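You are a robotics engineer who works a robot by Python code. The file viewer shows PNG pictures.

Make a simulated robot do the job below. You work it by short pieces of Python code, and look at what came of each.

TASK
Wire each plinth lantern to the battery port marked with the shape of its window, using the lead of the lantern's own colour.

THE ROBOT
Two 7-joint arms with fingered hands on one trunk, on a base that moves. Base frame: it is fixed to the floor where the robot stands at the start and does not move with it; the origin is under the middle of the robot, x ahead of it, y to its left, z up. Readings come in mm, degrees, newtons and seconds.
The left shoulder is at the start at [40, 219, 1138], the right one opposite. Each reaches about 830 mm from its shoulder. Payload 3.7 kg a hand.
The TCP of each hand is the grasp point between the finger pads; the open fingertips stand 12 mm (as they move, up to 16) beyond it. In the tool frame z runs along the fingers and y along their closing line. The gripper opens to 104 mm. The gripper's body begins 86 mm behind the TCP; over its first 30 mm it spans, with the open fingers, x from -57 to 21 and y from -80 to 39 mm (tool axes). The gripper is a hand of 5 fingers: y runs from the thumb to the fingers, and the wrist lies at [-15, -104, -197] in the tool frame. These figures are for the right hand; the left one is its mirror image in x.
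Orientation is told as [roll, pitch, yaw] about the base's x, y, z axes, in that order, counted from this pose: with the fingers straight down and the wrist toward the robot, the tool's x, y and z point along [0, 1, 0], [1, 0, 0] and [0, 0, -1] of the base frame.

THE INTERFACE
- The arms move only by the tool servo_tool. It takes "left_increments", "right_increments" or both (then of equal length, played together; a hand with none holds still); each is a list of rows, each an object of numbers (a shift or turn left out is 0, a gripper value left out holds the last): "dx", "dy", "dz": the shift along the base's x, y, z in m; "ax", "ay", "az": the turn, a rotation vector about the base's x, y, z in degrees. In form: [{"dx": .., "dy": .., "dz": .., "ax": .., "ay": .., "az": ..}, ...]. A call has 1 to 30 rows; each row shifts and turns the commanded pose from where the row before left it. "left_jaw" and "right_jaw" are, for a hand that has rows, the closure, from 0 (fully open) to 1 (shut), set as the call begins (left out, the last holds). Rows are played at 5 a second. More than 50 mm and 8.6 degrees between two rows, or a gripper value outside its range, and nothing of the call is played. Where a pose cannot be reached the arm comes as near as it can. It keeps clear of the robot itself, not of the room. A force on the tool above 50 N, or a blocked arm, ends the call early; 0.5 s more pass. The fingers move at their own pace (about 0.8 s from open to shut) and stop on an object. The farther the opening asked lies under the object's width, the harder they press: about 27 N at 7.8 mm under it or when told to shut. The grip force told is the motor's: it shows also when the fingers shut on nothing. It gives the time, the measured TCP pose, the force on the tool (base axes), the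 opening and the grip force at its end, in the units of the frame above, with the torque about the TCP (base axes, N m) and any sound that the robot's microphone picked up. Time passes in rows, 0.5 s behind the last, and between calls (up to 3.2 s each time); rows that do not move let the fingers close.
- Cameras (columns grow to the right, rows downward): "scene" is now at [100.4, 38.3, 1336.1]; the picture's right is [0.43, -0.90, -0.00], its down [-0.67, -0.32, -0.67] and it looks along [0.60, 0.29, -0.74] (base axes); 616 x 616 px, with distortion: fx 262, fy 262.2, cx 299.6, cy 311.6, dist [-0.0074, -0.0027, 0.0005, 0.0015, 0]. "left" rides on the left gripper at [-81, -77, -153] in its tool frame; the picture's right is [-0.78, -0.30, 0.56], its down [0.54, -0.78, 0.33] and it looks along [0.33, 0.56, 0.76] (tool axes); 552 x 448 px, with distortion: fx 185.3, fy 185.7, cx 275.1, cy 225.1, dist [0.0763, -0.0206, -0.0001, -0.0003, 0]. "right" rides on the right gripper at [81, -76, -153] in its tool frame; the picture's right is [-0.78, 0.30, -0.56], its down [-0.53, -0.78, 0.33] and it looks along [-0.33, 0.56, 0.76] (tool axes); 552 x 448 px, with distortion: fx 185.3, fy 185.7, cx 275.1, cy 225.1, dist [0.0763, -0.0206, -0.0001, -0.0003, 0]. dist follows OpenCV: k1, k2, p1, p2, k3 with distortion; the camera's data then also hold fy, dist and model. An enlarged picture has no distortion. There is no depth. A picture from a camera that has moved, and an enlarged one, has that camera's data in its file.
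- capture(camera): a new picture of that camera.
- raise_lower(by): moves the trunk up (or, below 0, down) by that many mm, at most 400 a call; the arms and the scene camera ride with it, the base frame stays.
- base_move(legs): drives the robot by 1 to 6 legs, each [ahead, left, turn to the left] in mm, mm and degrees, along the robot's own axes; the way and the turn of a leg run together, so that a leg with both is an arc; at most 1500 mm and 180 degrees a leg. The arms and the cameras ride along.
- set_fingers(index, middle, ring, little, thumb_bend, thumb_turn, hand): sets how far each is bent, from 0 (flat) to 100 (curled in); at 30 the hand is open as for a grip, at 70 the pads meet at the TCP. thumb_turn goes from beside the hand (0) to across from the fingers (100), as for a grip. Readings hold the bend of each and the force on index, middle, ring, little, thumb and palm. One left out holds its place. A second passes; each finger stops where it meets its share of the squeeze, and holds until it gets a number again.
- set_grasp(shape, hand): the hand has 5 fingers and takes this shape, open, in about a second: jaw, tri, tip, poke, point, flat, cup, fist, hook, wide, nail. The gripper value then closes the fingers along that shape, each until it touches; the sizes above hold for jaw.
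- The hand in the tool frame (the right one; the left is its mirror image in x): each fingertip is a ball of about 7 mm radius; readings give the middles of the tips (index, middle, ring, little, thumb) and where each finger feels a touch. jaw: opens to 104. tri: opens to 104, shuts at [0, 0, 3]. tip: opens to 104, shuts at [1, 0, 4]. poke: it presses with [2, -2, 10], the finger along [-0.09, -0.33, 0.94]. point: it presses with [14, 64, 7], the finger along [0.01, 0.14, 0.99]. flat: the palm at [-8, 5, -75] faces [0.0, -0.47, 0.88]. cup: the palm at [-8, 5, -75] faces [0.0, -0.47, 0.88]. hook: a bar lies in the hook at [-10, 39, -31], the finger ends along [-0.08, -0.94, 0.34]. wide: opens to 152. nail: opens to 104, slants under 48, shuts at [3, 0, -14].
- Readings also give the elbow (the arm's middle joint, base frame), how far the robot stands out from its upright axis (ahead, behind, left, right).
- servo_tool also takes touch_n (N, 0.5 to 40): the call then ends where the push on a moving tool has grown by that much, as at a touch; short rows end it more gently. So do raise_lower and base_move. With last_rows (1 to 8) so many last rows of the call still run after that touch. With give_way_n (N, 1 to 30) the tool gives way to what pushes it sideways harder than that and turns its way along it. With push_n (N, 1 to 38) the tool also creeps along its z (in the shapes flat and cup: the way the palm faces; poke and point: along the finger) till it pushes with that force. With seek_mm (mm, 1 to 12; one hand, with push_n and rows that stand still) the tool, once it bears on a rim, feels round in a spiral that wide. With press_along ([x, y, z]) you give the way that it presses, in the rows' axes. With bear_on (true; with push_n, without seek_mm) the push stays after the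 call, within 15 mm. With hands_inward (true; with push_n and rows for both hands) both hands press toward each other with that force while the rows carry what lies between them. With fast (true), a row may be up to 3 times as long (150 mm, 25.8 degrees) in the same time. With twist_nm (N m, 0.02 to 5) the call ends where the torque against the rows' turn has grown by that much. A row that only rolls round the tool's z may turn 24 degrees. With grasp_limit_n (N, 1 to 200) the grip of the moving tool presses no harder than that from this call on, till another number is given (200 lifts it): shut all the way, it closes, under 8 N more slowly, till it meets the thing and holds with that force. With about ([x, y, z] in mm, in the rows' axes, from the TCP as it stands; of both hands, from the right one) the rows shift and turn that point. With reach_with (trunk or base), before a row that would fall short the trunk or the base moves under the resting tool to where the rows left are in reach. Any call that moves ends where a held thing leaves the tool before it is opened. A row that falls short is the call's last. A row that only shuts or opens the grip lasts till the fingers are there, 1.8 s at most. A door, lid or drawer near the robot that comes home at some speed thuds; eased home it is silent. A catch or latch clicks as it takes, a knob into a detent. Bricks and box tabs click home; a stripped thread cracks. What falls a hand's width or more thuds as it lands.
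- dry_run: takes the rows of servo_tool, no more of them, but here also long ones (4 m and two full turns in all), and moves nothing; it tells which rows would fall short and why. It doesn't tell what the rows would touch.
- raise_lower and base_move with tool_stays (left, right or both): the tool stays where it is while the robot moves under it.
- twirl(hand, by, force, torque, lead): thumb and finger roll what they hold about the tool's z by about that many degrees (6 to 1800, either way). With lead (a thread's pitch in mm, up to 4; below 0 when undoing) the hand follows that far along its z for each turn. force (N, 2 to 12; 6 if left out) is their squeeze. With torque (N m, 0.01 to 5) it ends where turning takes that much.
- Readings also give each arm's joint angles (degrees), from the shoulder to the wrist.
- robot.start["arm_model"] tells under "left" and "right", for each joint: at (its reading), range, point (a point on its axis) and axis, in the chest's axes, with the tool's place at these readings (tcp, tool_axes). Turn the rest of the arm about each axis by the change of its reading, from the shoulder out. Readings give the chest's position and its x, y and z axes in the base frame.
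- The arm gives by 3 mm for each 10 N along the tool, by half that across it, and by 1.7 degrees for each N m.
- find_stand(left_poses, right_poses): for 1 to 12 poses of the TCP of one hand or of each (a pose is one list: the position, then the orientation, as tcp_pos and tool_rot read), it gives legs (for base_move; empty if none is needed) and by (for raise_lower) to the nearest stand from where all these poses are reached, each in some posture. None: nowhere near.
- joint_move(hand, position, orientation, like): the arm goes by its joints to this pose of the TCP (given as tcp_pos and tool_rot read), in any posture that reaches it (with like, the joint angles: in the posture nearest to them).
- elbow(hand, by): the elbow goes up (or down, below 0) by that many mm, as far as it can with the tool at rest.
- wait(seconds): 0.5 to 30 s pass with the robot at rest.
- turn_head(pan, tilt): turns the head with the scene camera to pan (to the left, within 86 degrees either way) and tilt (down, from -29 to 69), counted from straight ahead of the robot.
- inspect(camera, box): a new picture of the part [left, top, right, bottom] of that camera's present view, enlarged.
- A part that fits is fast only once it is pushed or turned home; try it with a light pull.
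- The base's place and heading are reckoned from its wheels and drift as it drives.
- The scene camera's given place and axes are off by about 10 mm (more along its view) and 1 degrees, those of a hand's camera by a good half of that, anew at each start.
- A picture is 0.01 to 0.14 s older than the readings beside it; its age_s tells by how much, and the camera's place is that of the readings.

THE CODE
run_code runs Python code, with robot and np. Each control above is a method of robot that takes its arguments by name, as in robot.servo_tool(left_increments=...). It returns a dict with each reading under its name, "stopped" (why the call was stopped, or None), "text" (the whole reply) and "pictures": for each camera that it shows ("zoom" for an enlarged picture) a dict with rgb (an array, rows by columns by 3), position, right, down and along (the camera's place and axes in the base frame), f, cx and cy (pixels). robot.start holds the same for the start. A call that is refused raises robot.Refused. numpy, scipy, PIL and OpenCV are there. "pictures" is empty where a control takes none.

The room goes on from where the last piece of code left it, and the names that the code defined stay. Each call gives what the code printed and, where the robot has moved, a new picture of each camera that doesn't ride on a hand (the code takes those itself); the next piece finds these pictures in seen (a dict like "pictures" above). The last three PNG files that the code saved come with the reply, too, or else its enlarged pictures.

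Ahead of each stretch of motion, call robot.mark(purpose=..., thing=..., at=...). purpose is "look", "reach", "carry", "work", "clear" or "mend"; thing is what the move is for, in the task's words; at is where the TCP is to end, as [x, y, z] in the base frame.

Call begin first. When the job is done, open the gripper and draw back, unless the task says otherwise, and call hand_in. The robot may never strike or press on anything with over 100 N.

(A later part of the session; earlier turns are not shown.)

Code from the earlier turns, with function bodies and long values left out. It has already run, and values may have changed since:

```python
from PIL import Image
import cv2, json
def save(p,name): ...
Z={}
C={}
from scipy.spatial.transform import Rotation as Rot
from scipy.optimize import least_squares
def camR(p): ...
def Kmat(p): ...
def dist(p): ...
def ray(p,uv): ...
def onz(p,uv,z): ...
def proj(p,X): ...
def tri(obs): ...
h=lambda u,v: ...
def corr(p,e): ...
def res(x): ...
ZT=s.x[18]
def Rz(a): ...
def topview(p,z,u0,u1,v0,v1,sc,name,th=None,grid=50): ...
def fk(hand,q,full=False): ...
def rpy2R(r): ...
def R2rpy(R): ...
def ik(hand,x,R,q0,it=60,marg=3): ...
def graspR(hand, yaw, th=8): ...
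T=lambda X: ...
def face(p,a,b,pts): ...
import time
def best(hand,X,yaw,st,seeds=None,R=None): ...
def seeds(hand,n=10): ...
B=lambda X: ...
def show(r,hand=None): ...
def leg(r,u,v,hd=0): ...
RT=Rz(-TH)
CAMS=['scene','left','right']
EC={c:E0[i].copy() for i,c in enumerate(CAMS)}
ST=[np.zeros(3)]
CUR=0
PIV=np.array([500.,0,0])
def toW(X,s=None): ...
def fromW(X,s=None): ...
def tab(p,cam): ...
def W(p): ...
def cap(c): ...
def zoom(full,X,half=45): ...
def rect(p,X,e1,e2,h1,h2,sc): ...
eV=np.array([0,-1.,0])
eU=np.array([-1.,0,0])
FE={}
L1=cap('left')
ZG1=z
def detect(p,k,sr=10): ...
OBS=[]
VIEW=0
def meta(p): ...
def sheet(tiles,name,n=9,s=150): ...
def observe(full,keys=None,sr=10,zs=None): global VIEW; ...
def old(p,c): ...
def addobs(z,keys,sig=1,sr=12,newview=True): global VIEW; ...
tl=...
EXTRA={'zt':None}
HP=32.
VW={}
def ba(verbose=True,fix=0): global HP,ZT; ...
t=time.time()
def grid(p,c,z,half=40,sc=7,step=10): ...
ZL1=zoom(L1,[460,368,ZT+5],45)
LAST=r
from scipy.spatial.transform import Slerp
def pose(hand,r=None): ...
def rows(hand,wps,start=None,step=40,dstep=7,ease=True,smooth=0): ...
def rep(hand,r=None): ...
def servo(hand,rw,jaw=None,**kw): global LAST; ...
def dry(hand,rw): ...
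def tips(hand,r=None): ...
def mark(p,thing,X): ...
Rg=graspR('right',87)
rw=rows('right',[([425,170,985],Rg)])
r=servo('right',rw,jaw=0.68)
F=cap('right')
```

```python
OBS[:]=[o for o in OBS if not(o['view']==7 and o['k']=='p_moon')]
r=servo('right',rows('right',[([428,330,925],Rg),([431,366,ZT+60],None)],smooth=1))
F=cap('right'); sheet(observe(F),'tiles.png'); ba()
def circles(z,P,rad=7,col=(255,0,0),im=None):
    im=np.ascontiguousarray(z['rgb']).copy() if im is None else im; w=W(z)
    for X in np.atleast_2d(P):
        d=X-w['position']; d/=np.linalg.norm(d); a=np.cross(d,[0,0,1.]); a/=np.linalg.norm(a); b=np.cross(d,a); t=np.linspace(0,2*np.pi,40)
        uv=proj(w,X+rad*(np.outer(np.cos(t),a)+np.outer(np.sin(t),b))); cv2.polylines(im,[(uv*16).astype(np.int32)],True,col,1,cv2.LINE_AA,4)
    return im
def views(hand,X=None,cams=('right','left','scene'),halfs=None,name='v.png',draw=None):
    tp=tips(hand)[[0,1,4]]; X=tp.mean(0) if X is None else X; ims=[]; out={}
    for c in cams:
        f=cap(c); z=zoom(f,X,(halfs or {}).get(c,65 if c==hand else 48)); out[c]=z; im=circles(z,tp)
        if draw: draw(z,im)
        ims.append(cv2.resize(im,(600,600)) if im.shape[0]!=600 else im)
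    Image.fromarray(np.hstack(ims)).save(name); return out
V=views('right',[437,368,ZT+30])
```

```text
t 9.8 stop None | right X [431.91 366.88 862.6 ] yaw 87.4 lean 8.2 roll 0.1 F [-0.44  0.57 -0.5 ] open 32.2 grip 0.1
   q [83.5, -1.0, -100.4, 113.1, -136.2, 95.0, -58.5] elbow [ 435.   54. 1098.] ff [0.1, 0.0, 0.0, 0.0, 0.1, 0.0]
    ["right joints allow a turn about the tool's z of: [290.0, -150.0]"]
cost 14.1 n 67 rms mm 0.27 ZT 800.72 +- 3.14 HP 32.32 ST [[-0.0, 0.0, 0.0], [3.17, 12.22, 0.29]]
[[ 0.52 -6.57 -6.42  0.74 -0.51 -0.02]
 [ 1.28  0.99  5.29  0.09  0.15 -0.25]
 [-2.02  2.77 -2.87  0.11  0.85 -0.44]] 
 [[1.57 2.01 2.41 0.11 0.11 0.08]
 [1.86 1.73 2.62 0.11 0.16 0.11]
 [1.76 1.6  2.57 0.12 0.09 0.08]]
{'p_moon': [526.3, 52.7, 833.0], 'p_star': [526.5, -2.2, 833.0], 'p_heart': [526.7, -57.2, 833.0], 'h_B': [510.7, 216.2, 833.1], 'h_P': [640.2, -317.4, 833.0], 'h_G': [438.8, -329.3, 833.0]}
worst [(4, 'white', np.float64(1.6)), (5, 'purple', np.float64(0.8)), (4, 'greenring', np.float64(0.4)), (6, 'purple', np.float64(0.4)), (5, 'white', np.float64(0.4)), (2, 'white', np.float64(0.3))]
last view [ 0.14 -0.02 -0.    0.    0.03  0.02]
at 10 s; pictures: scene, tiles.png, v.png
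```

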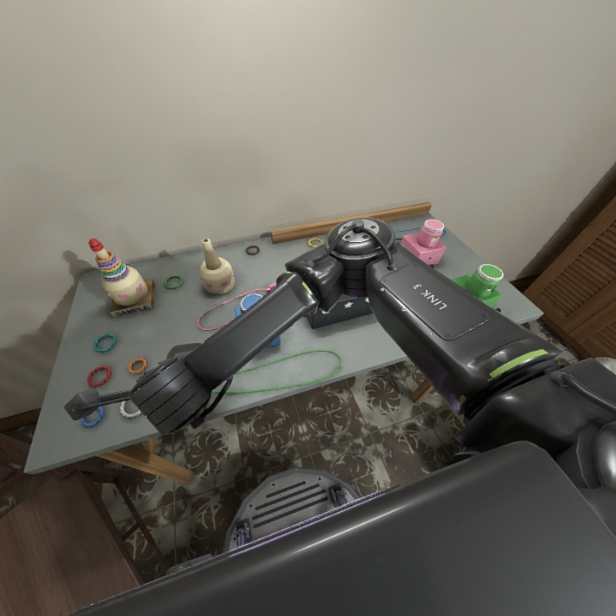

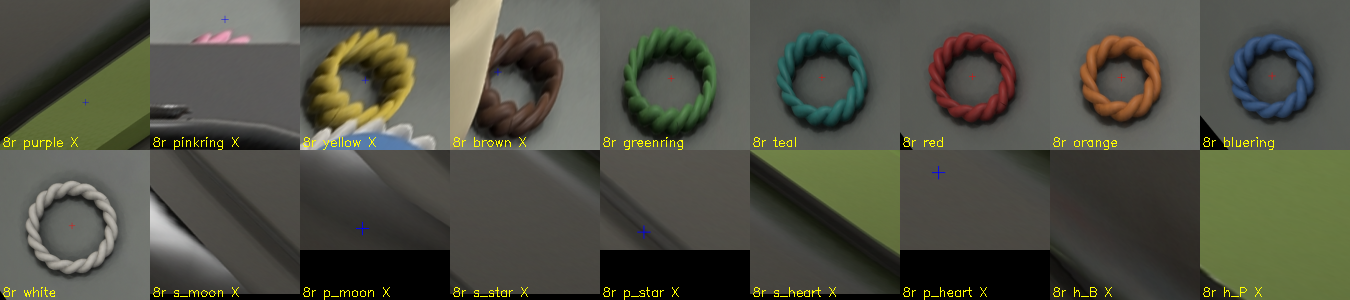

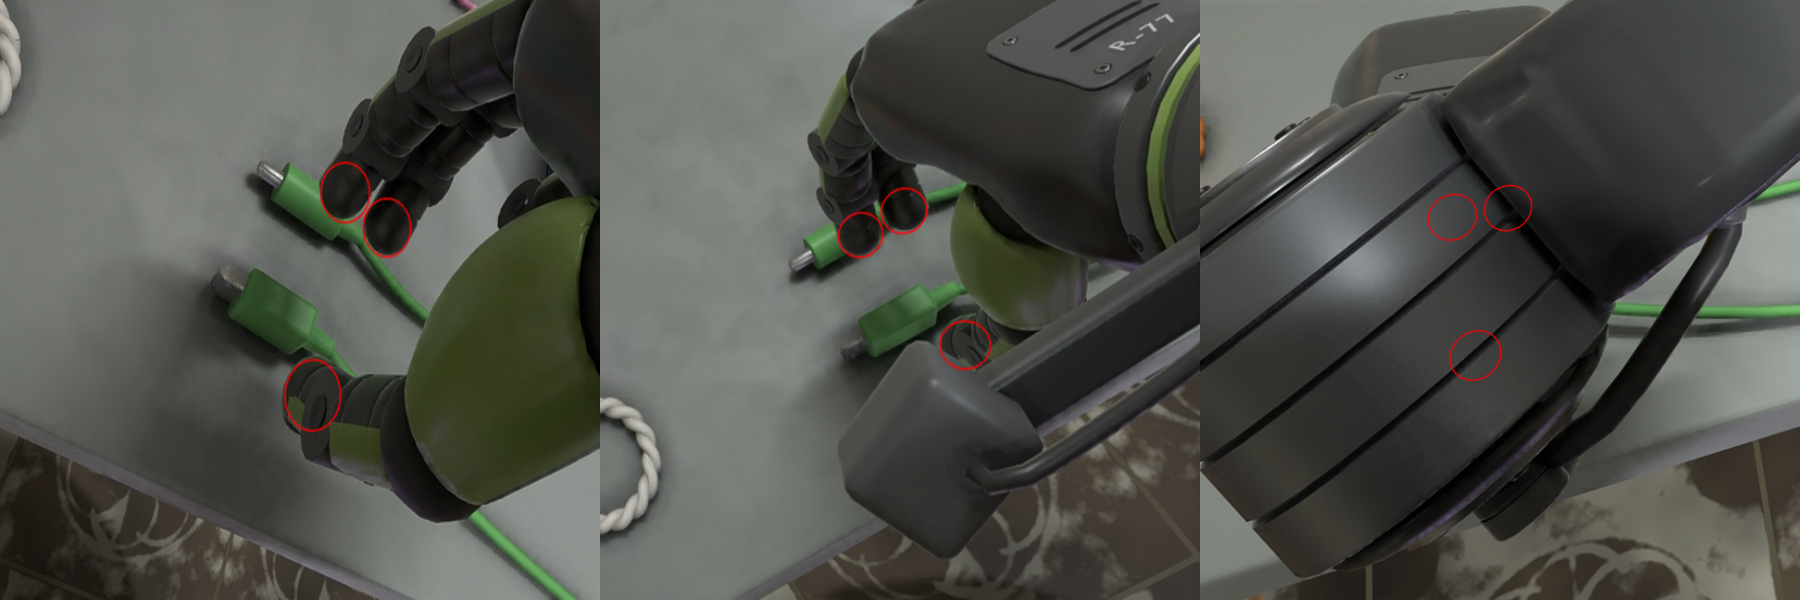

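```python
tp=tips('right'); ims=[]
def face_on(z,X,half=22,sc=14):
    w=W(z); d=X-w['position']; d/=np.linalg.norm(d); a=np.cross(d,[0,0,1.]); a/=np.linalg.norm(a); b=np.cross(d,a)
    return rect(z,X,a,b,half,half,sc).copy(),a,b
for c in ['right','left']:
    f=cap(c); Xm=tp[:2].mean(0); z=zoom(f,Xm,44); im,a,b=face_on(z,Xm); im=(255*(im/255.)**.6).astype(np.uint8); o=W(z)['position']; d=np.cross(a,b)
    for X in tp[:2]:
        Y=o+(X-o)*((Xm-o)@d)/((X-o)@d); rad=7*np.linalg.norm(Y-o)/np.linalg.norm(X-o)
        for t in np.arange(0,360,15): cv2.circle(im,(int(308+14*((Y-Xm)@a+rad*np.cos(np.radians(t)))),int(308+14*((Y-Xm)@b+rad*np.sin(np.radians(t))))),1,(255,0,0),-1)
    ims.append(im); print(c,a,b)
Image.fromarray(np.hstack(ims)).save('tips.png')
Image.fromarray(np.hstack([grid(V['right'],(460,368),ZT+8),grid(ZL1,(460,368),ZT+8),grid(ZG1,(460,368),ZT+8)])).save('gp.png')
```

```text
right [-0.54 -0.84  0.  ] [-0.68  0.44 -0.59]
left [-0.57 -0.82  0.  ] [-0.75  0.52 -0.41]
at 10 s; pictures: tips.png, gp.png
```

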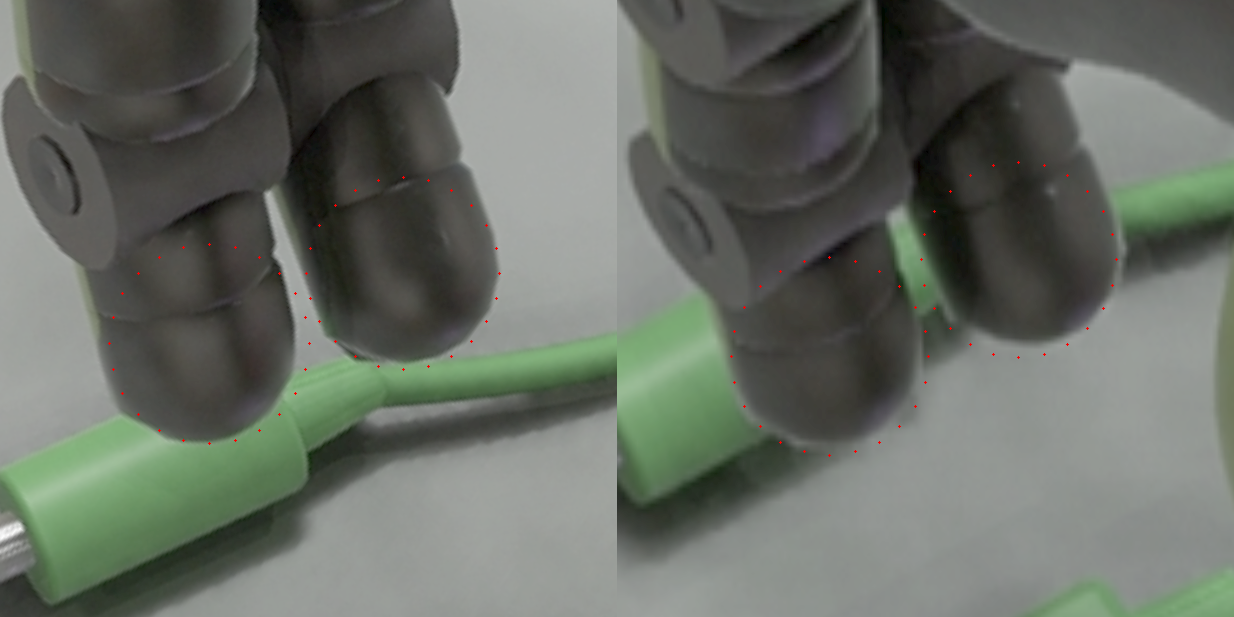

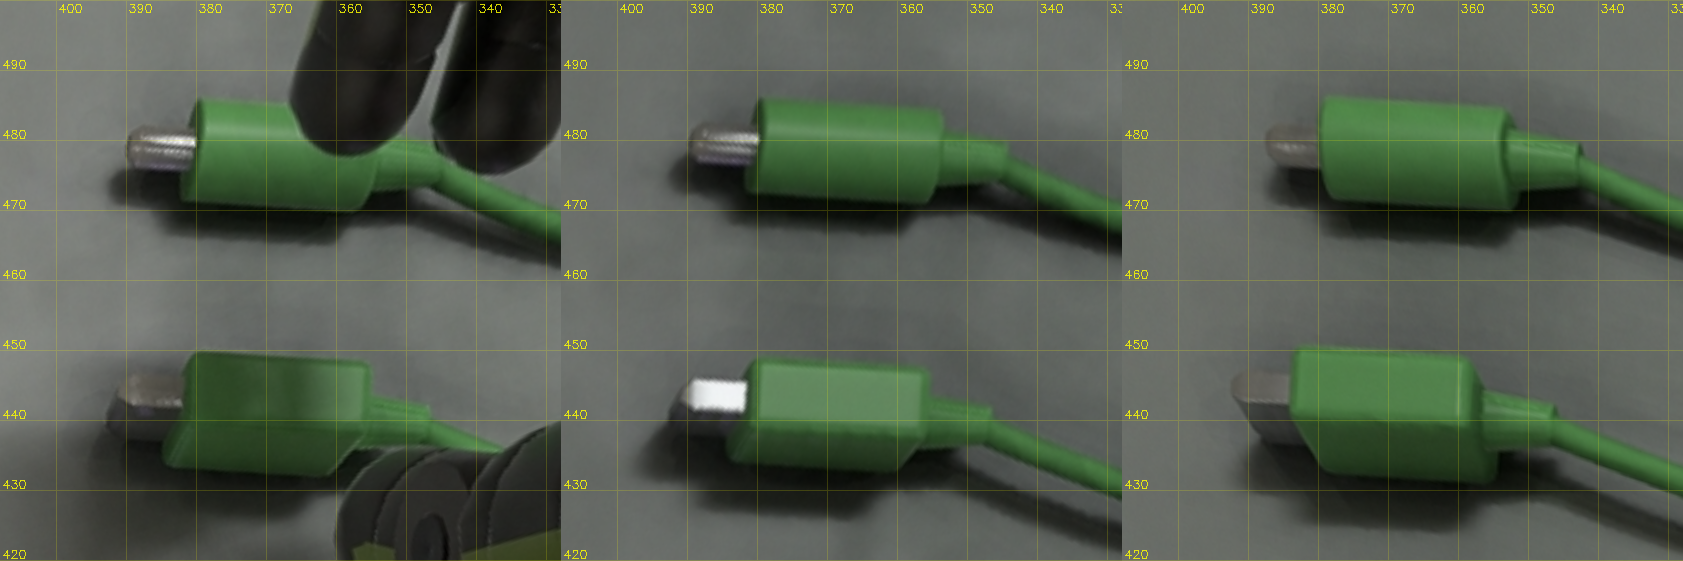

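```python
ZT0=ZT
def frame(yaw): return Rz(yaw)@np.array([1.,0,0]), Rz(yaw)@np.array([0,1.,0])
c=np.array([441.3,370,0]); n,l=frame(86.5); up=np.array([0,0,1.])   # l points toward the robot here
R0g=graspR('right',86.5,0); zt=ZT-0.5
P=lambda s,hh: c+l*s+up*(zt+hh)
mark('work','green lead, flat plug: tip it flat',P(32,23))
rw=rows('right',[(P(8,34),R0g)],step=14,dstep=4)
rw+=rows('right',[(P(8,18),None)],start=(P(8,34),R0g),step=8,ease=False)
rw+=rows('right',[(P(12,18),None),(P(24,22.5),None),(P(31,23),None)],start=(P(8,18),R0g),step=4,ease=False)
r=servo('right',rw,touch_n=6)
V=views('right',[432,368,ZT+8],cams=('right','left'))
Image.fromarray(np.hstack([grid(V['right'],(445,368),ZT+5),grid(V['left'],(445,368),ZT+5)])).save('gp.png')
```

```text
t 13.2 stop None | right X [409.35 372.6  823.7 ] yaw 86.4 lean 0.1 roll -0.2 F [ 0.28 -0.1   0.7 ] open 32.2 grip 0.1
   q [70.6, -6.6, -99.0, 106.8, -143.6, 106.1, -65.9] elbow [ 411.   86. 1034.] ff [0.1, 0.0, 0.0, 0.1, 0.0, 0.1]
    ["right joints allow a turn about the tool's z of: [60.0, -90.0]"]
at 13 s; pictures: scene, v.png, gp.png
```

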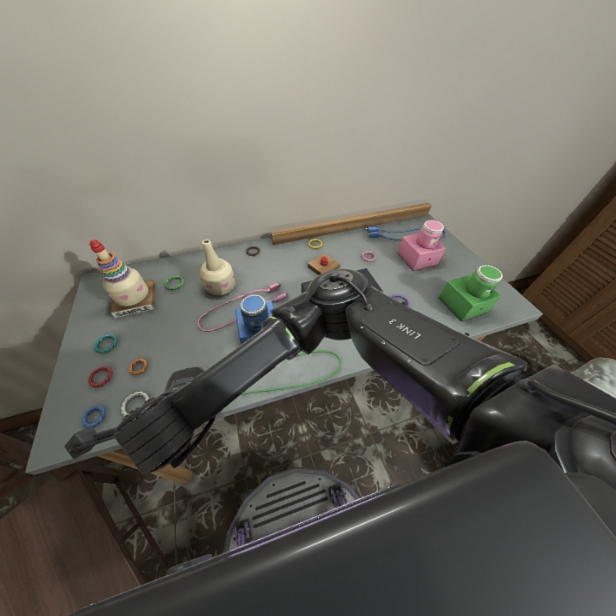

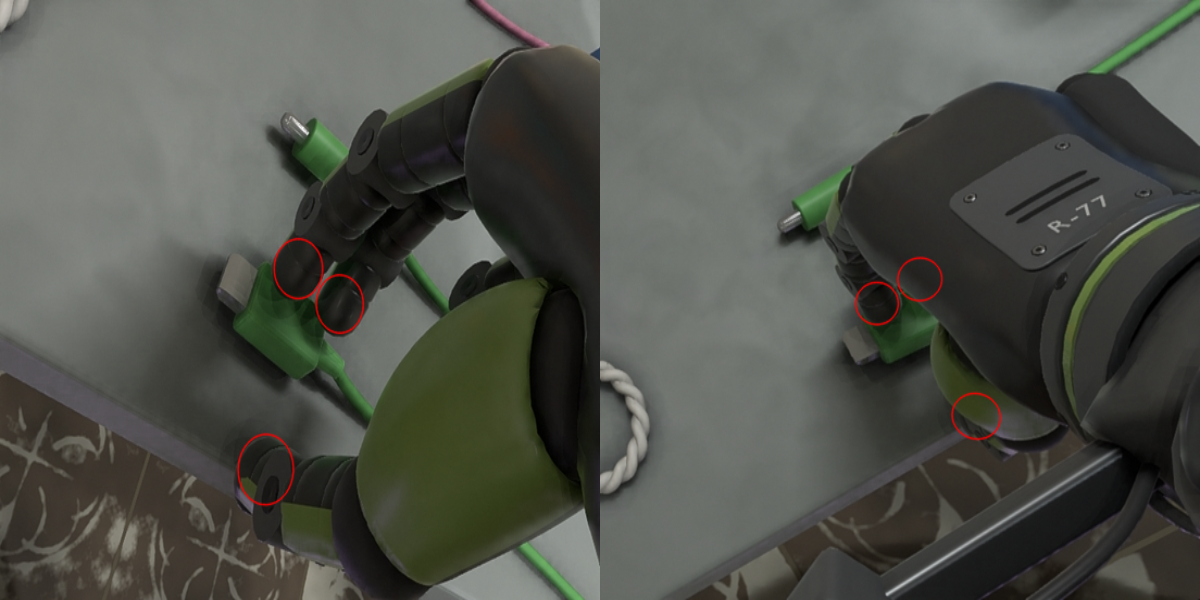

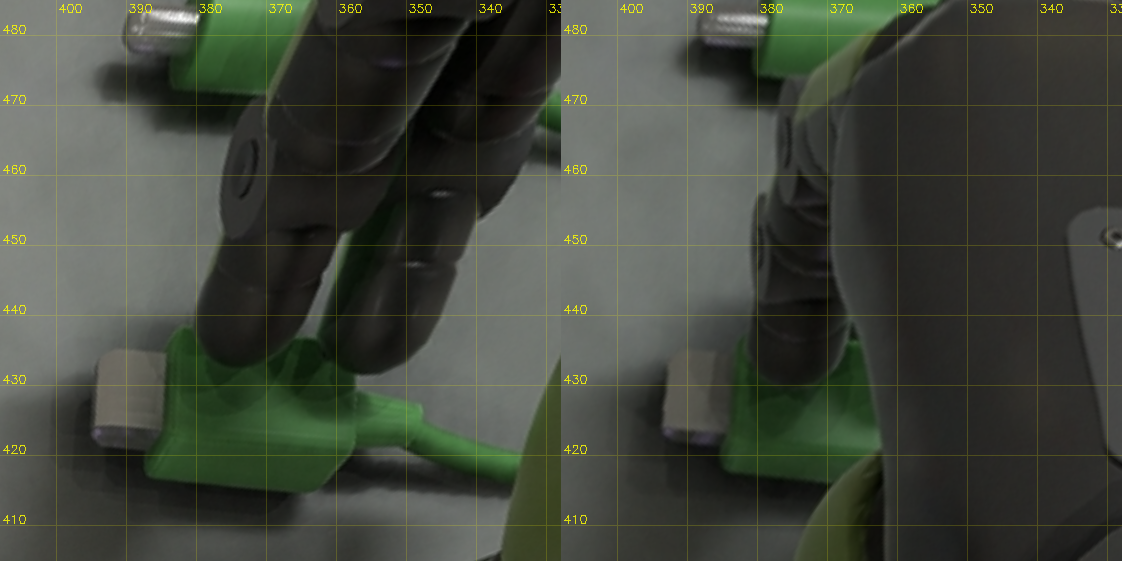

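```python
c=np.array([426.7,372.5,0]); n,l=frame(85.3); Rg=graspR('right',85.3,8); g=c-3.5*n
mark('reach','green lead, flat plug',g+up*(zt+13))
a=g+up*(zt+23.5); b=g+up*(zt+17)
rw=rows('right',[(a,Rg)],step=7,dstep=3,ease=False)+rows('right',[(b,None)],start=(a,Rg),step=3.5,ease=False)+rows('right',[(g+up*(zt+8),None)],start=(b,Rg),step=1,ease=False)
r=servo('right',rw,touch_n=2); print(tips('right')[[0,1,4]],r['right_moment'])
V=views('right',[428,372,ZT+8],cams=('right',))
```

```text
t 16.4 stop stopped in row 13 (right hand): the force on the tool changed by as much as was asked; the commanded pose now lies on the row's line, as far along as the tool got | right X [427.04 367.15 812.6 ] yaw 85.4 lean 7.9 roll 0.0 F [-0.38  0.44  3.2 ] open 31.4 grip 0.1
   q [71.9, -1.1, -101.6, 109.6, -146.9, 97.5, -60.5] elbow [ 418.   56. 1035.] ff [0.0, 2.0, 0.0, 0.1, 0.1, 0.0]
    ["right joints allow a turn about the tool's z of: [290.0, -150.0]", "stopped in row 13 (right hand): the force on the tool changed by as much as was asked; the commanded pose now lies on the row's line, as far along as the tool got", 'right_touch: [-, [-13.5, 21.7, 12.0], -, -, -]']
[[451.49 373.02 809.54]
 [449.11 357.03 807.2 ]
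 [403.68 369.86 809.49]] [-0.03, -0.07, -0.02]
at 16 s; pictures: scene, v.png
```

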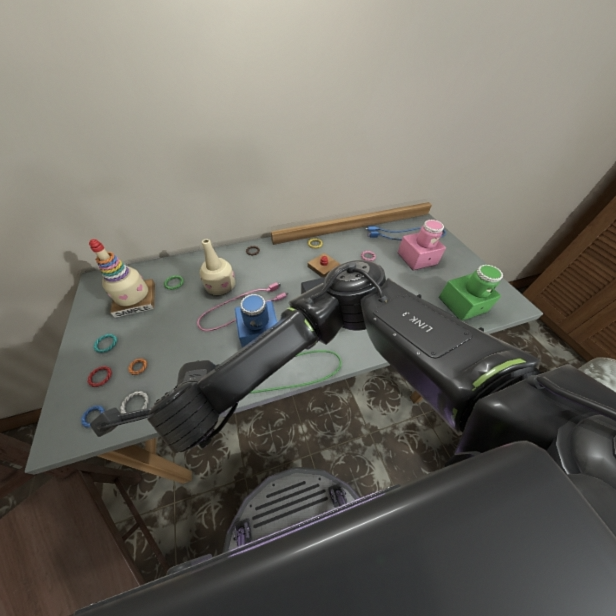

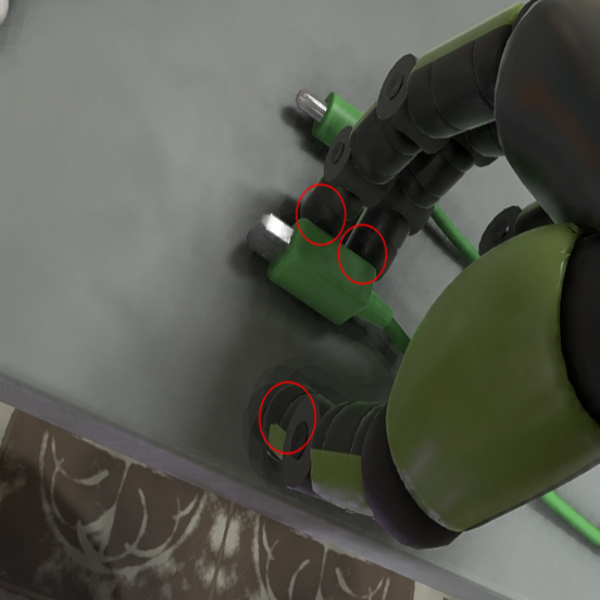

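```python
EXTRA['zt']=(799.9,.3); F=cap('right'); sheet(observe(F),'tiles.png'); ba()
Image.fromarray(np.hstack([grid(V['right'],(460,368),ZT+6.5),grid(ZL1,(460,368),ZT+6.5),grid(ZG1,(460,368),ZT+6.5)])).save('gp.png')
print(LAST['right_bend'])
```

```text
cost 19.9 n 71 rms mm 0.25 ZT 799.91 +- 0.3 HP 32.38 ST [[0.0, 0.0, 0.0], [2.97, 12.41, 0.28]]
[[-0.14 -5.75 -5.66  0.75 -0.43 -0.01]
 [ 2.1   1.37  6.36  0.12  0.18 -0.24]
 [-2.88  2.85 -2.8   0.05  0.92 -0.45]] 
 [[1.55 1.55 1.15 0.11 0.11 0.08]
 [1.6  1.64 1.23 0.11 0.16 0.1 ]
 [1.35 1.41 1.03 0.11 0.08 0.07]]
{'p_moon': [526.0, 52.7, 832.3], 'p_star': [526.1, -2.3, 832.3], 'p_heart': [526.3, -57.2, 832.3], 'h_B': [510.4, 216.1, 832.3], 'h_P': [639.7, -317.8, 832.3], 'h_G': [438.2, -329.4, 832.3]}
worst [(4, 'white', np.float64(1.5)), (5, 'purple', np.float64(0.6)), (6, 'purple', np.float64(0.5)), (2, 'white', np.float64(0.4)), (4, 'greenring', np.float64(0.4)), (9, 'bluering', np.float64(0.3))]
last view [-0.32 -0.14 -0.38  0.04 -0.08 -0.  ]
[57.0, 58.0, 95.0, 96.0, 58.0, 100.0]
at 16 s; pictures: tiles.png, gp.png
```

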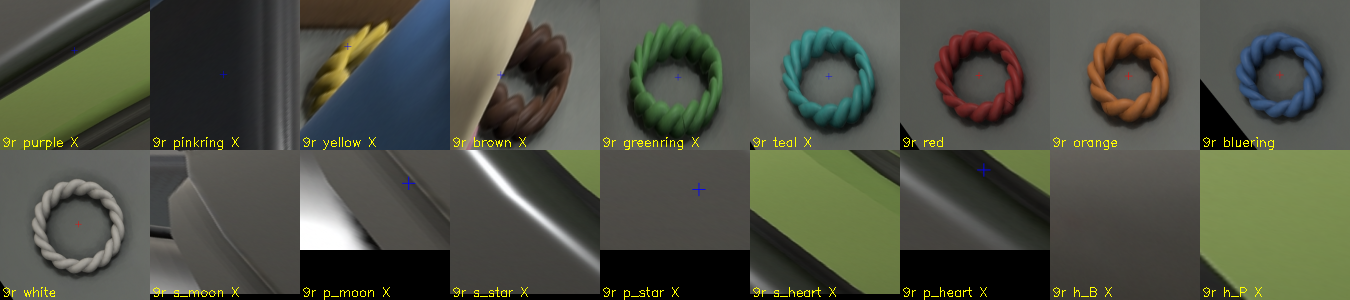

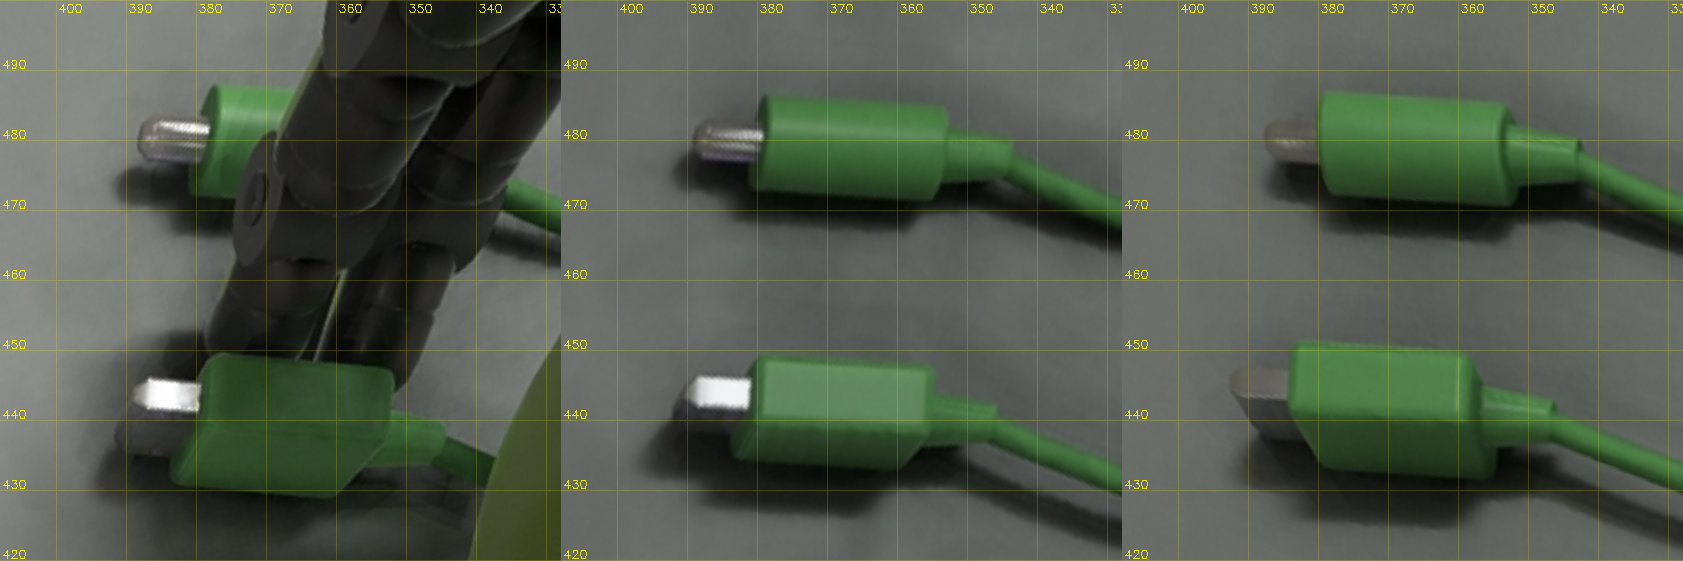

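```python
c=np.array([478.8,366.7,0]); n,l=frame(86.5); Rg=graspR('right',86.5,7); g=c-3.5*n; X,_=pose('right')
mark('reach','green lead, round plug',g+up*(ZT+13.5))
a=g+up*(ZT+26)
rw=rows('right',[(X+[1,0,25],None),([453,365,ZT+44],Rg),(g+up*(ZT+38),None),(a,None)],step=13)+rows('right',[(g+up*(ZT+13.5),None)],start=(a,Rg),step=4.5,ease=False)
r=servo('right',rw,jaw=0.73); print(tips('right')[[0,1,4]])
V=views('right',[478,368,ZT+8],cams=('right',))
```

```text
t 18.9 stop None | right X [478.64 363.34 813.9 ] yaw 86.4 lean 7.1 roll -0.4 F [ 0.28 -0.41 -1.3 ] open 28.2 grip 0.0
   q [76.3, 1.2, -102.2, 102.8, -143.2, 88.1, -66.0] elbow [ 426.   44. 1059.] ff [0.0, 0.0, 0.0, 0.0, 0.2, 0.1]
    ["right joints allow a turn about the tool's z of: [300.0, -90.0]"]
[[499.64 371.07 810.95]
 [499.81 354.72 809.21]
 [456.96 364.8  810.74]]
at 19 s; pictures: scene, v.png
```

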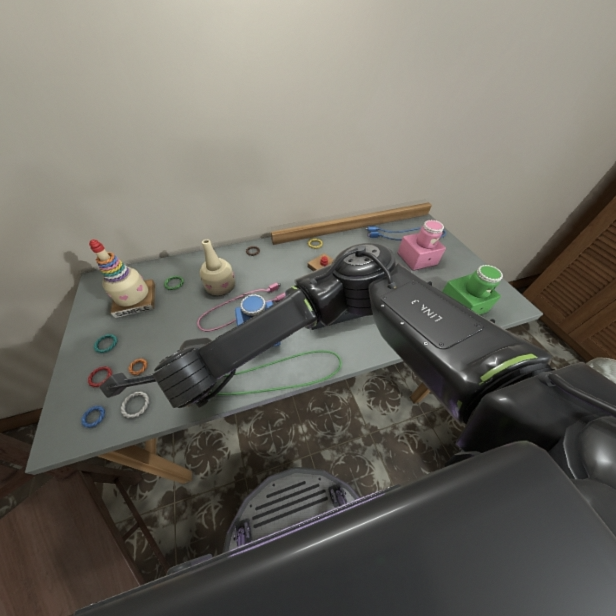

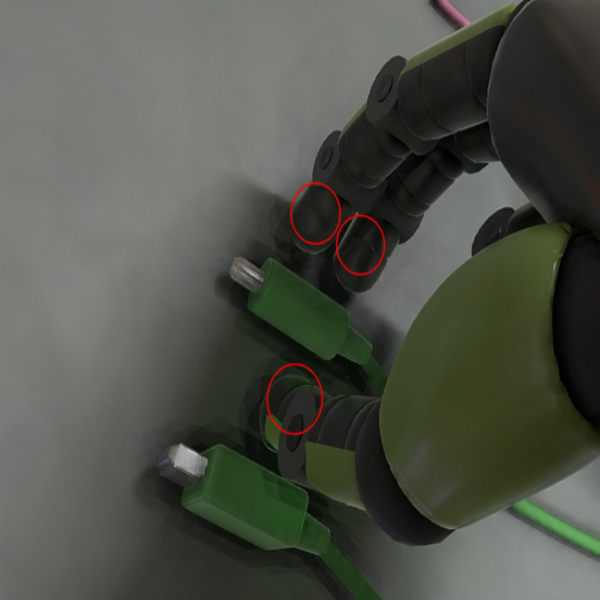

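```python
Z0=dict(dx=0,dy=0,dz=0)
r=servo('right',[dict(dz=-0.0015)])
r=servo('right',[Z0]*3,jaw=1.0); print(r['right_fingertips'],tips('right')[[0,1,4]],r['right_bend'])
V=views('right',[478,368,ZT+8],cams=('right',),halfs={'right':44})
Image.fromarray(grid(V['right'],(478,368),ZT+6.5,30,10)).save('gp.png')
```

```text
t 19.5 stop None | right X [478.45 363.41 813.6 ] yaw 86.3 lean 7.3 roll -0.2 F [0.66 0.09 1.1 ] open 28.2 grip 0.2
   q [76.2, 1.2, -102.2, 102.8, -143.4, 88.2, -65.9] elbow [ 426.   44. 1059.] ff [0.0, 1.5, 0.0, 0.0, 0.1, 0.1]
    ["right joints allow a turn about the tool's z of: [300.0, -90.0]", 'right_touch: [-, [-11.7, 19.5, 11.4], -, -, -]']
t 21.2 stop None | right X [477.94 362.84 815.  ] yaw 86.3 lean 7.4 roll -0.1 F [-0.19  0.06  5.7 ] open 5.0 grip 21.1
   q [76.3, 1.2, -102.1, 102.9, -143.3, 88.2, -65.9] elbow [ 423.   43. 1058.] ff [13.1, 12.4, 0.0, 0.1, 22.1, 0.0]
    ["right joints allow a turn about the tool's z of: [300.0, -90.0]", 'left_mean force: [-0.04, 0.1, -0.19]', 'right_mean force: [0.22, -0.01, 2.22]', 'right_touch: [[5.0, 3.7, 5.4], [-4.8, 4.8, 5.6], -, -, [-0.1, -6.0, 5.8]]']
[[6.0, 6.9, 3.0], [-5.5, 7.6, 2.5], [-24.8, -7.6, -59.3], [-35.6, -6.6, -66.3], [0.7, -10.0, 1.7]] [[485.22 368.72 812.79]
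 [485.19 357.23 811.8 ]
 [468.01 364.39 813.42]] [70.0, 69.0, 98.0, 100.0, 66.0, 100.0]
at 21 s; pictures: scene, v.png, gp.png
```

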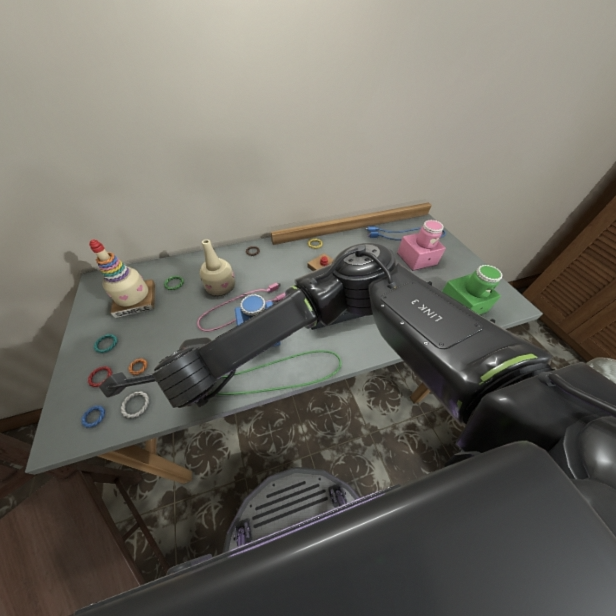

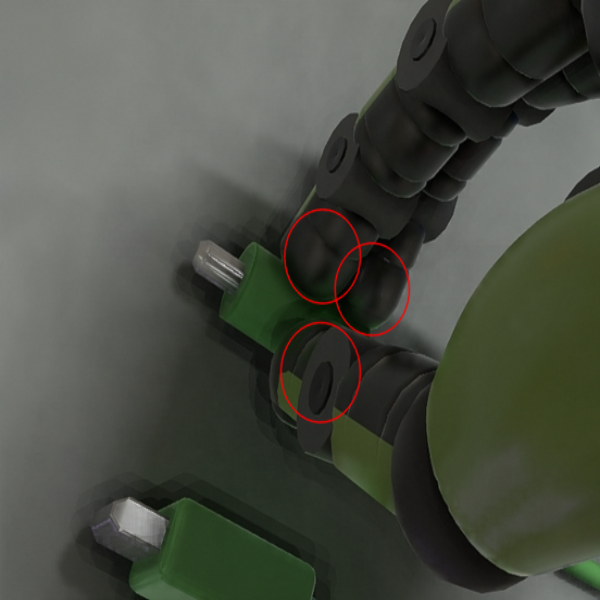

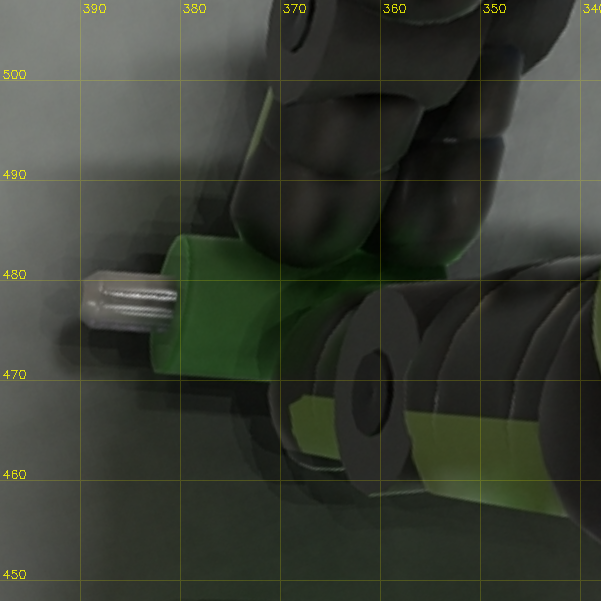

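```python
def gR(hand,yaw,th=2,ro=2):
    n,l=frame(yaw); return Rot.from_rotvec(n*np.radians(-ro if hand=='right' else ro)).as_matrix()@graspR(hand,yaw,th)
c=np.array([477.2,367.7,0]); n,l=frame(87.5); Rg=gR('right',87.5,2,2); g=c-3.7*n
mark('mend','green lead, round plug',g+up*(ZT+12))
rw=rows('right',[(g+up*(ZT+14.5),Rg)],dstep=2.5,ease=False)+[dict(dz=-0.001)]*5
r=servo('right',rw,jaw=0.78,touch_n=3); print(r['right_fingertips'],tips('right')[[0,1,4]])
```

```text
t 22.5 stop stopped in row 2 (right hand): the force on the tool changed by as much as was asked; the commanded pose now lies on the row's line, as far along as the tool got | right X [478.16 362.87 817.3 ] yaw 86.2 lean 7.1 roll -0.2 F [ 0.73 -0.03 -0.7 ] open 22.9 grip 0.1
   q [76.8, 1.2, -101.9, 103.0, -142.9, 88.5, -66.0] elbow [ 426.   44. 1062.] ff [0.0, 0.0, 0.0, 0.0, 0.0, 0.0]
    ["right joints allow a turn about the tool's z of: [300.0, -90.0]", "stopped in row 2 (right hand): the force on the tool changed by as much as was asked; the commanded pose now lies on the row's line, as far along as the tool got"]
[[8.8, 18.3, 3.3], [-9.1, 19.0, 3.9], [-24.8, -7.2, -56.0], [-35.6, -7.8, -62.5], [-0.4, -21.8, 3.5]] [[497.01 370.79 815.05]
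 [496.54 353.1  812.24]
 [456.4  364.34 813.85]]
at 23 s; pictures: scene
```

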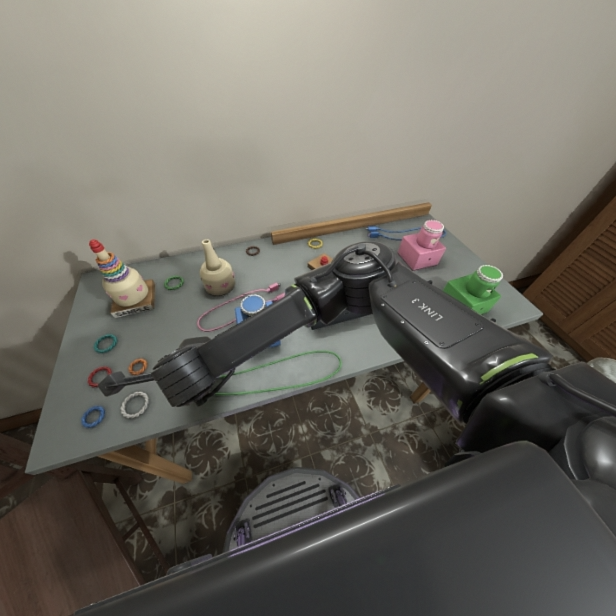

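```python
V=views('right',[478,368,ZT+8],cams=('right',),halfs={'right':44})
Image.fromarray(grid(V['right'],(478,368),ZT+6.5,30,10)).save('gp0.png')
g=g+l*(-1.0)
rw=rows('right',[(g+up*(ZT+14.5),Rg)],dstep=2.5,ease=False)+[dict(dz=-0.001)]*5
r=servo('right',rw,touch_n=2.5); print(r['right_fingertips'],tips('right')[[0,1,4]])
V=views('right',[478,368,ZT+8],cams=('right',),halfs={'right':44})
Image.fromarray(grid(V['right'],(478,368),ZT+6.5,30,10)).save('gp.png')
```

```text
t 24.7 stop stopped in row 8 (right hand): the force on the tool changed by as much as was asked; the commanded pose now lies on the row's line, as far along as the tool got | right X [478.83 364.23 812.7 ] yaw 87.4 lean 2.2 roll 1.8 F [0.29 0.54 0.6 ] open 23.2 grip 0.0
   q [73.9, -1.5, -100.2, 100.3, -145.3, 93.7, -71.3] elbow [ 420.   56. 1047.] ff [0.1, 0.0, 0.0, 0.1, 0.3, 0.1]
    ["right joints allow a turn about the tool's z of: [80.0, -80.0]", "stopped in row 8 (right hand): the force on the tool changed by as much as was asked; the commanded pose now lies on the row's line, as far along as the tool got", 'right_touch: [-, -, -, -, [4.3, -23.9, 11.9]]']
[[8.9, 17.3, 4.1], [-8.7, 18.1, 3.4], [-24.8, -7.2, -56.0], [-35.8, -8.4, -60.9], [0.5, -18.8, 2.4]] [[496.64 372.46 809.49]
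 [496.62 354.83 809.54]
 [460.16 365.69 809.73]]
at 25 s; pictures: scene, gp0.png, v.png, gp.png
```

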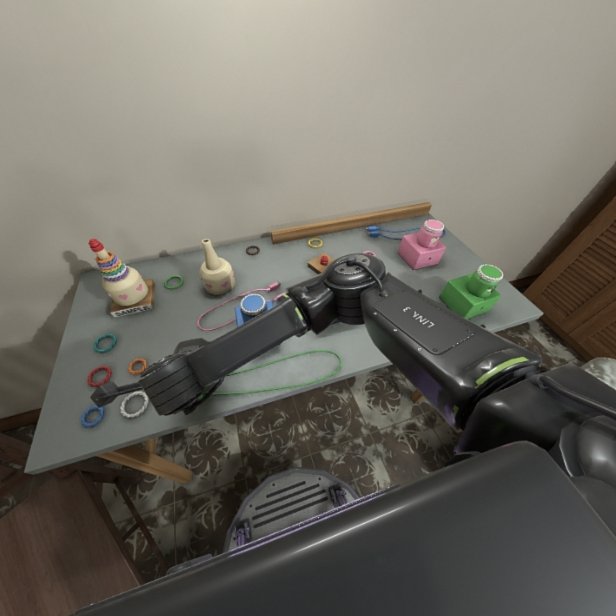

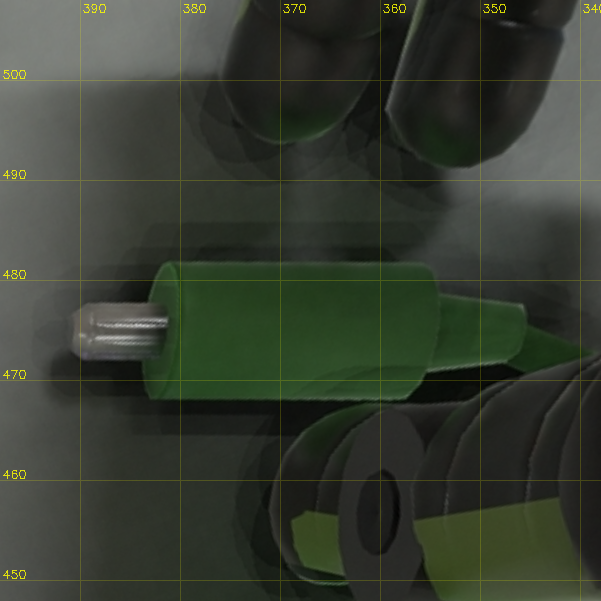

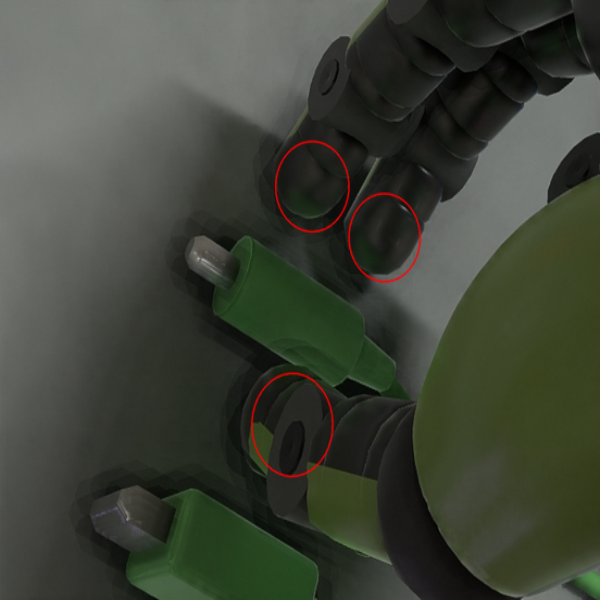

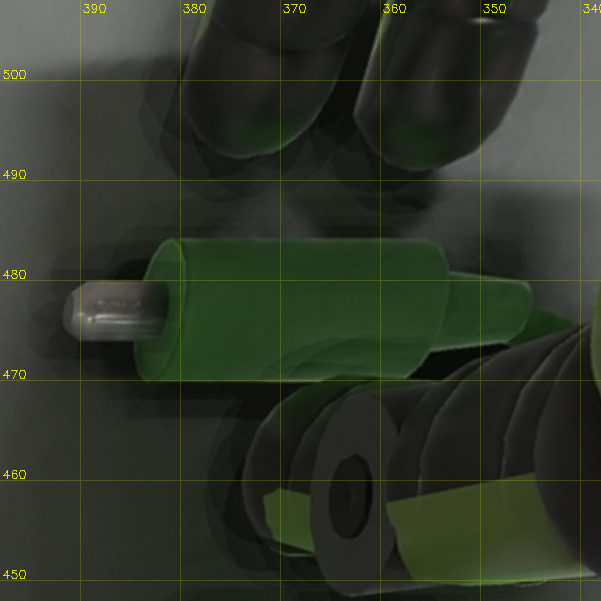

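```python
r=servo('right',[Z0]*4,jaw=1.0,push_n=3,grasp_limit_n=14); print(r['right_fingertips'],tips('right')[[0,1,4]],r['right_bend'])
V=views('right',[478,368,ZT+8],cams=('right',),halfs={'right':44})
Image.fromarray(grid(V['right'],(478,368),ZT+6,30,10)).save('gp.png')
```

```text
t 26.9 stop None | right X [479.21 364.42 813.3 ] yaw 87.5 lean 2.2 roll 1.8 F [-0.41  0.03  2.9 ] open 7.1 grip 13.6
   q [73.9, -1.6, -100.3, 100.2, -145.4, 93.7, -71.3] elbow [ 420.   61. 1048.] ff [7.3, 5.7, 0.0, 0.1, 13.3, 0.0]
    ["right joints allow a turn about the tool's z of: [80.0, -80.0]", 'left_mean force: [-0.08, -0.16, 0.2]', 'right_mean force: [-0.17, -0.25, 2.48]', 'right_touch: [[7.6, 4.2, 4.6], [-7.5, 5.5, 3.4], -, -, [0.3, -7.2, 3.9]]']
[[9.3, 7.9, 4.1], [-9.2, 10.6, 3.4], [-24.9, -5.8, -64.4], [-35.2, -6.8, -69.2], [-0.3, -12.8, 3.0]] [[487.64 373.5  809.81]
 [489.51 354.88 809.88]
 [466.51 364.8  809.89]] [68.0, 69.0, 100.0, 100.0, 66.0, 100.0]
at 27 s; pictures: scene, v.png, gp.png
```

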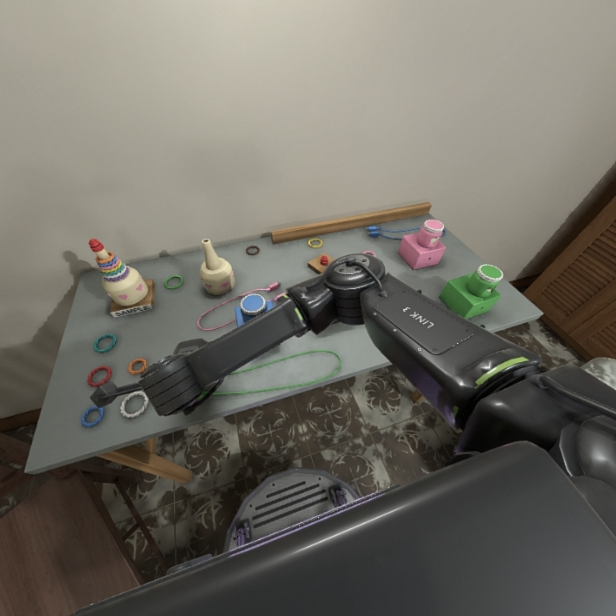

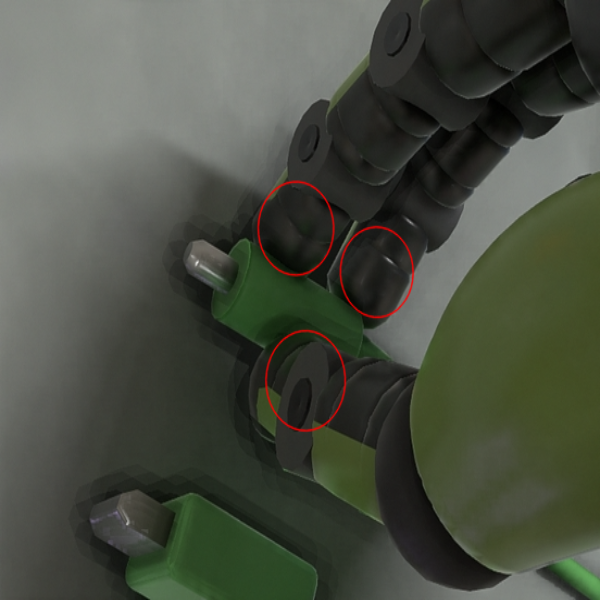

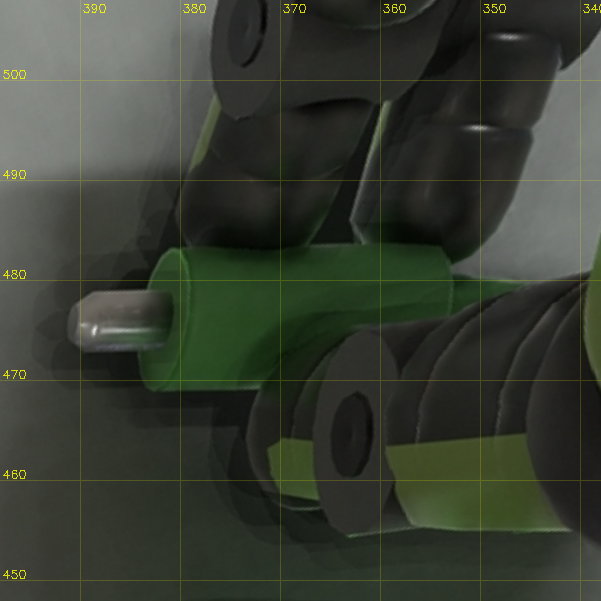

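```python
X,R=pose('right'); tipW=np.array([475.8,391.2,ZT+6]); axW=frame(91.3)[0]
PL=dict(tip=R.T@(tipW-X),ax=R.T@axW,up=R.T@up); print(PL); ZH0=V['right']
F=cap('right'); camT=dict(p=R.T@(W(F)['position']-X),R=R.T@camR(W(F)))
def camat(X,R):
    q=dict(meta(F)); q['position']=X+R@camT['p']; q['right'],q['down'],q['along']=(R@camT['R']).T; return q
def align(yaw,pitch=0):
    n,l=frame(yaw); a=PL['ax']; u_=PL['up']-a*(PL['up']@a); u_/=np.linalg.norm(u_)
    Rw=Rot.from_rotvec(-l*np.radians(pitch)).as_matrix()@np.array([n,l,up]).T
    return Rw@np.array([a,np.cross(u_,a),u_])
im=F['rgb'].copy(); hG=FE['h_G']['X']
for i,(Xc,yw,pt) in enumerate([([385,-300,860],3,25),([390,-270,870],0,25),([385,-329,850],3,20),([380,-329,845],3,0),([385,-250,880],-10,20),([440,-60,900],20,15),([440,20,900],20,15)]):
    q=camat(np.array(Xc,float),align(yw,pt)); tgt=hG if i<5 else FE['p_star']['X']; d=tgt-q['position']; uv=proj(q,tgt)[0]
    print(i,Xc,yw,pt,'cam',q['position'].round(0),'graze',np.degrees(np.arcsin(d[0]/np.linalg.norm(d))).round(1),uv); cv2.putText(im,str(i),(int(uv[0])-3,int(uv[1])+4),0,.4,(255,0,0),1)
Image.fromarray(im).resize((1104,896)).save('f.png')
dry('right',rows('right',[(X+[0,0,40],None),([455,250,880],None),([435,0,900],align(30,10)),([388,-315,865],align(3,25)),([398,-329,839],align(3,0)),([421,-329,839],None)],step=140,dstep=25))
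```

```text
{'tip': array([26.31, -4.83,  8.26]), 'ax': array([ 1.  , -0.07,  0.04]), 'up': array([ 0.04,  0.03, -1.  ])}
0 [385, -300, 860] 3 25 cam [ 393. -218. 1033.] graze 11.2 [238.8  230.72]
1 [390, -270, 870] 0 25 cam [ 402. -188. 1043.] graze 8.1 [247.86 218.91]
2 [385, -329, 850] 3 20 cam [ 408. -246. 1021.] graze 8.4 [227.23 244.84]
3 [380, -329, 845] 3 0 cam [ 460. -243.  997.] graze -6.5 [222.3  231.32]
4 [385, -250, 880] -10 20 cam [ 426. -174. 1051.] graze 2.6 [234.77 211.  ]
5 [440, -60, 900] 20 15 cam [ 451.   31. 1068.] graze 17.4 [170.89 267.38]
6 [440, 20, 900] 20 15 cam [ 451.  111. 1068.] graze 16.0 [220.76 223.54]
right hand would fall short: row 5, 6, 7 (row 5: joint 4 at its end (1 is at the shoulder); short by 79.0 mm and 14.0 degrees; another posture of the arm reaches the last pose; with reach_with the robot looks for a place from which the rows are in reach)
right fingertips at the last pose, as now bent (base frame): [[515.0, -182.0, 833.0], [498.0, -189.0, 833.0], [475.0, -177.0, 899.0], [464.0, -180.0, 904.0], [500.0, -165.0, 833.0]]
at 27 s; pictures: scene, f.png
```

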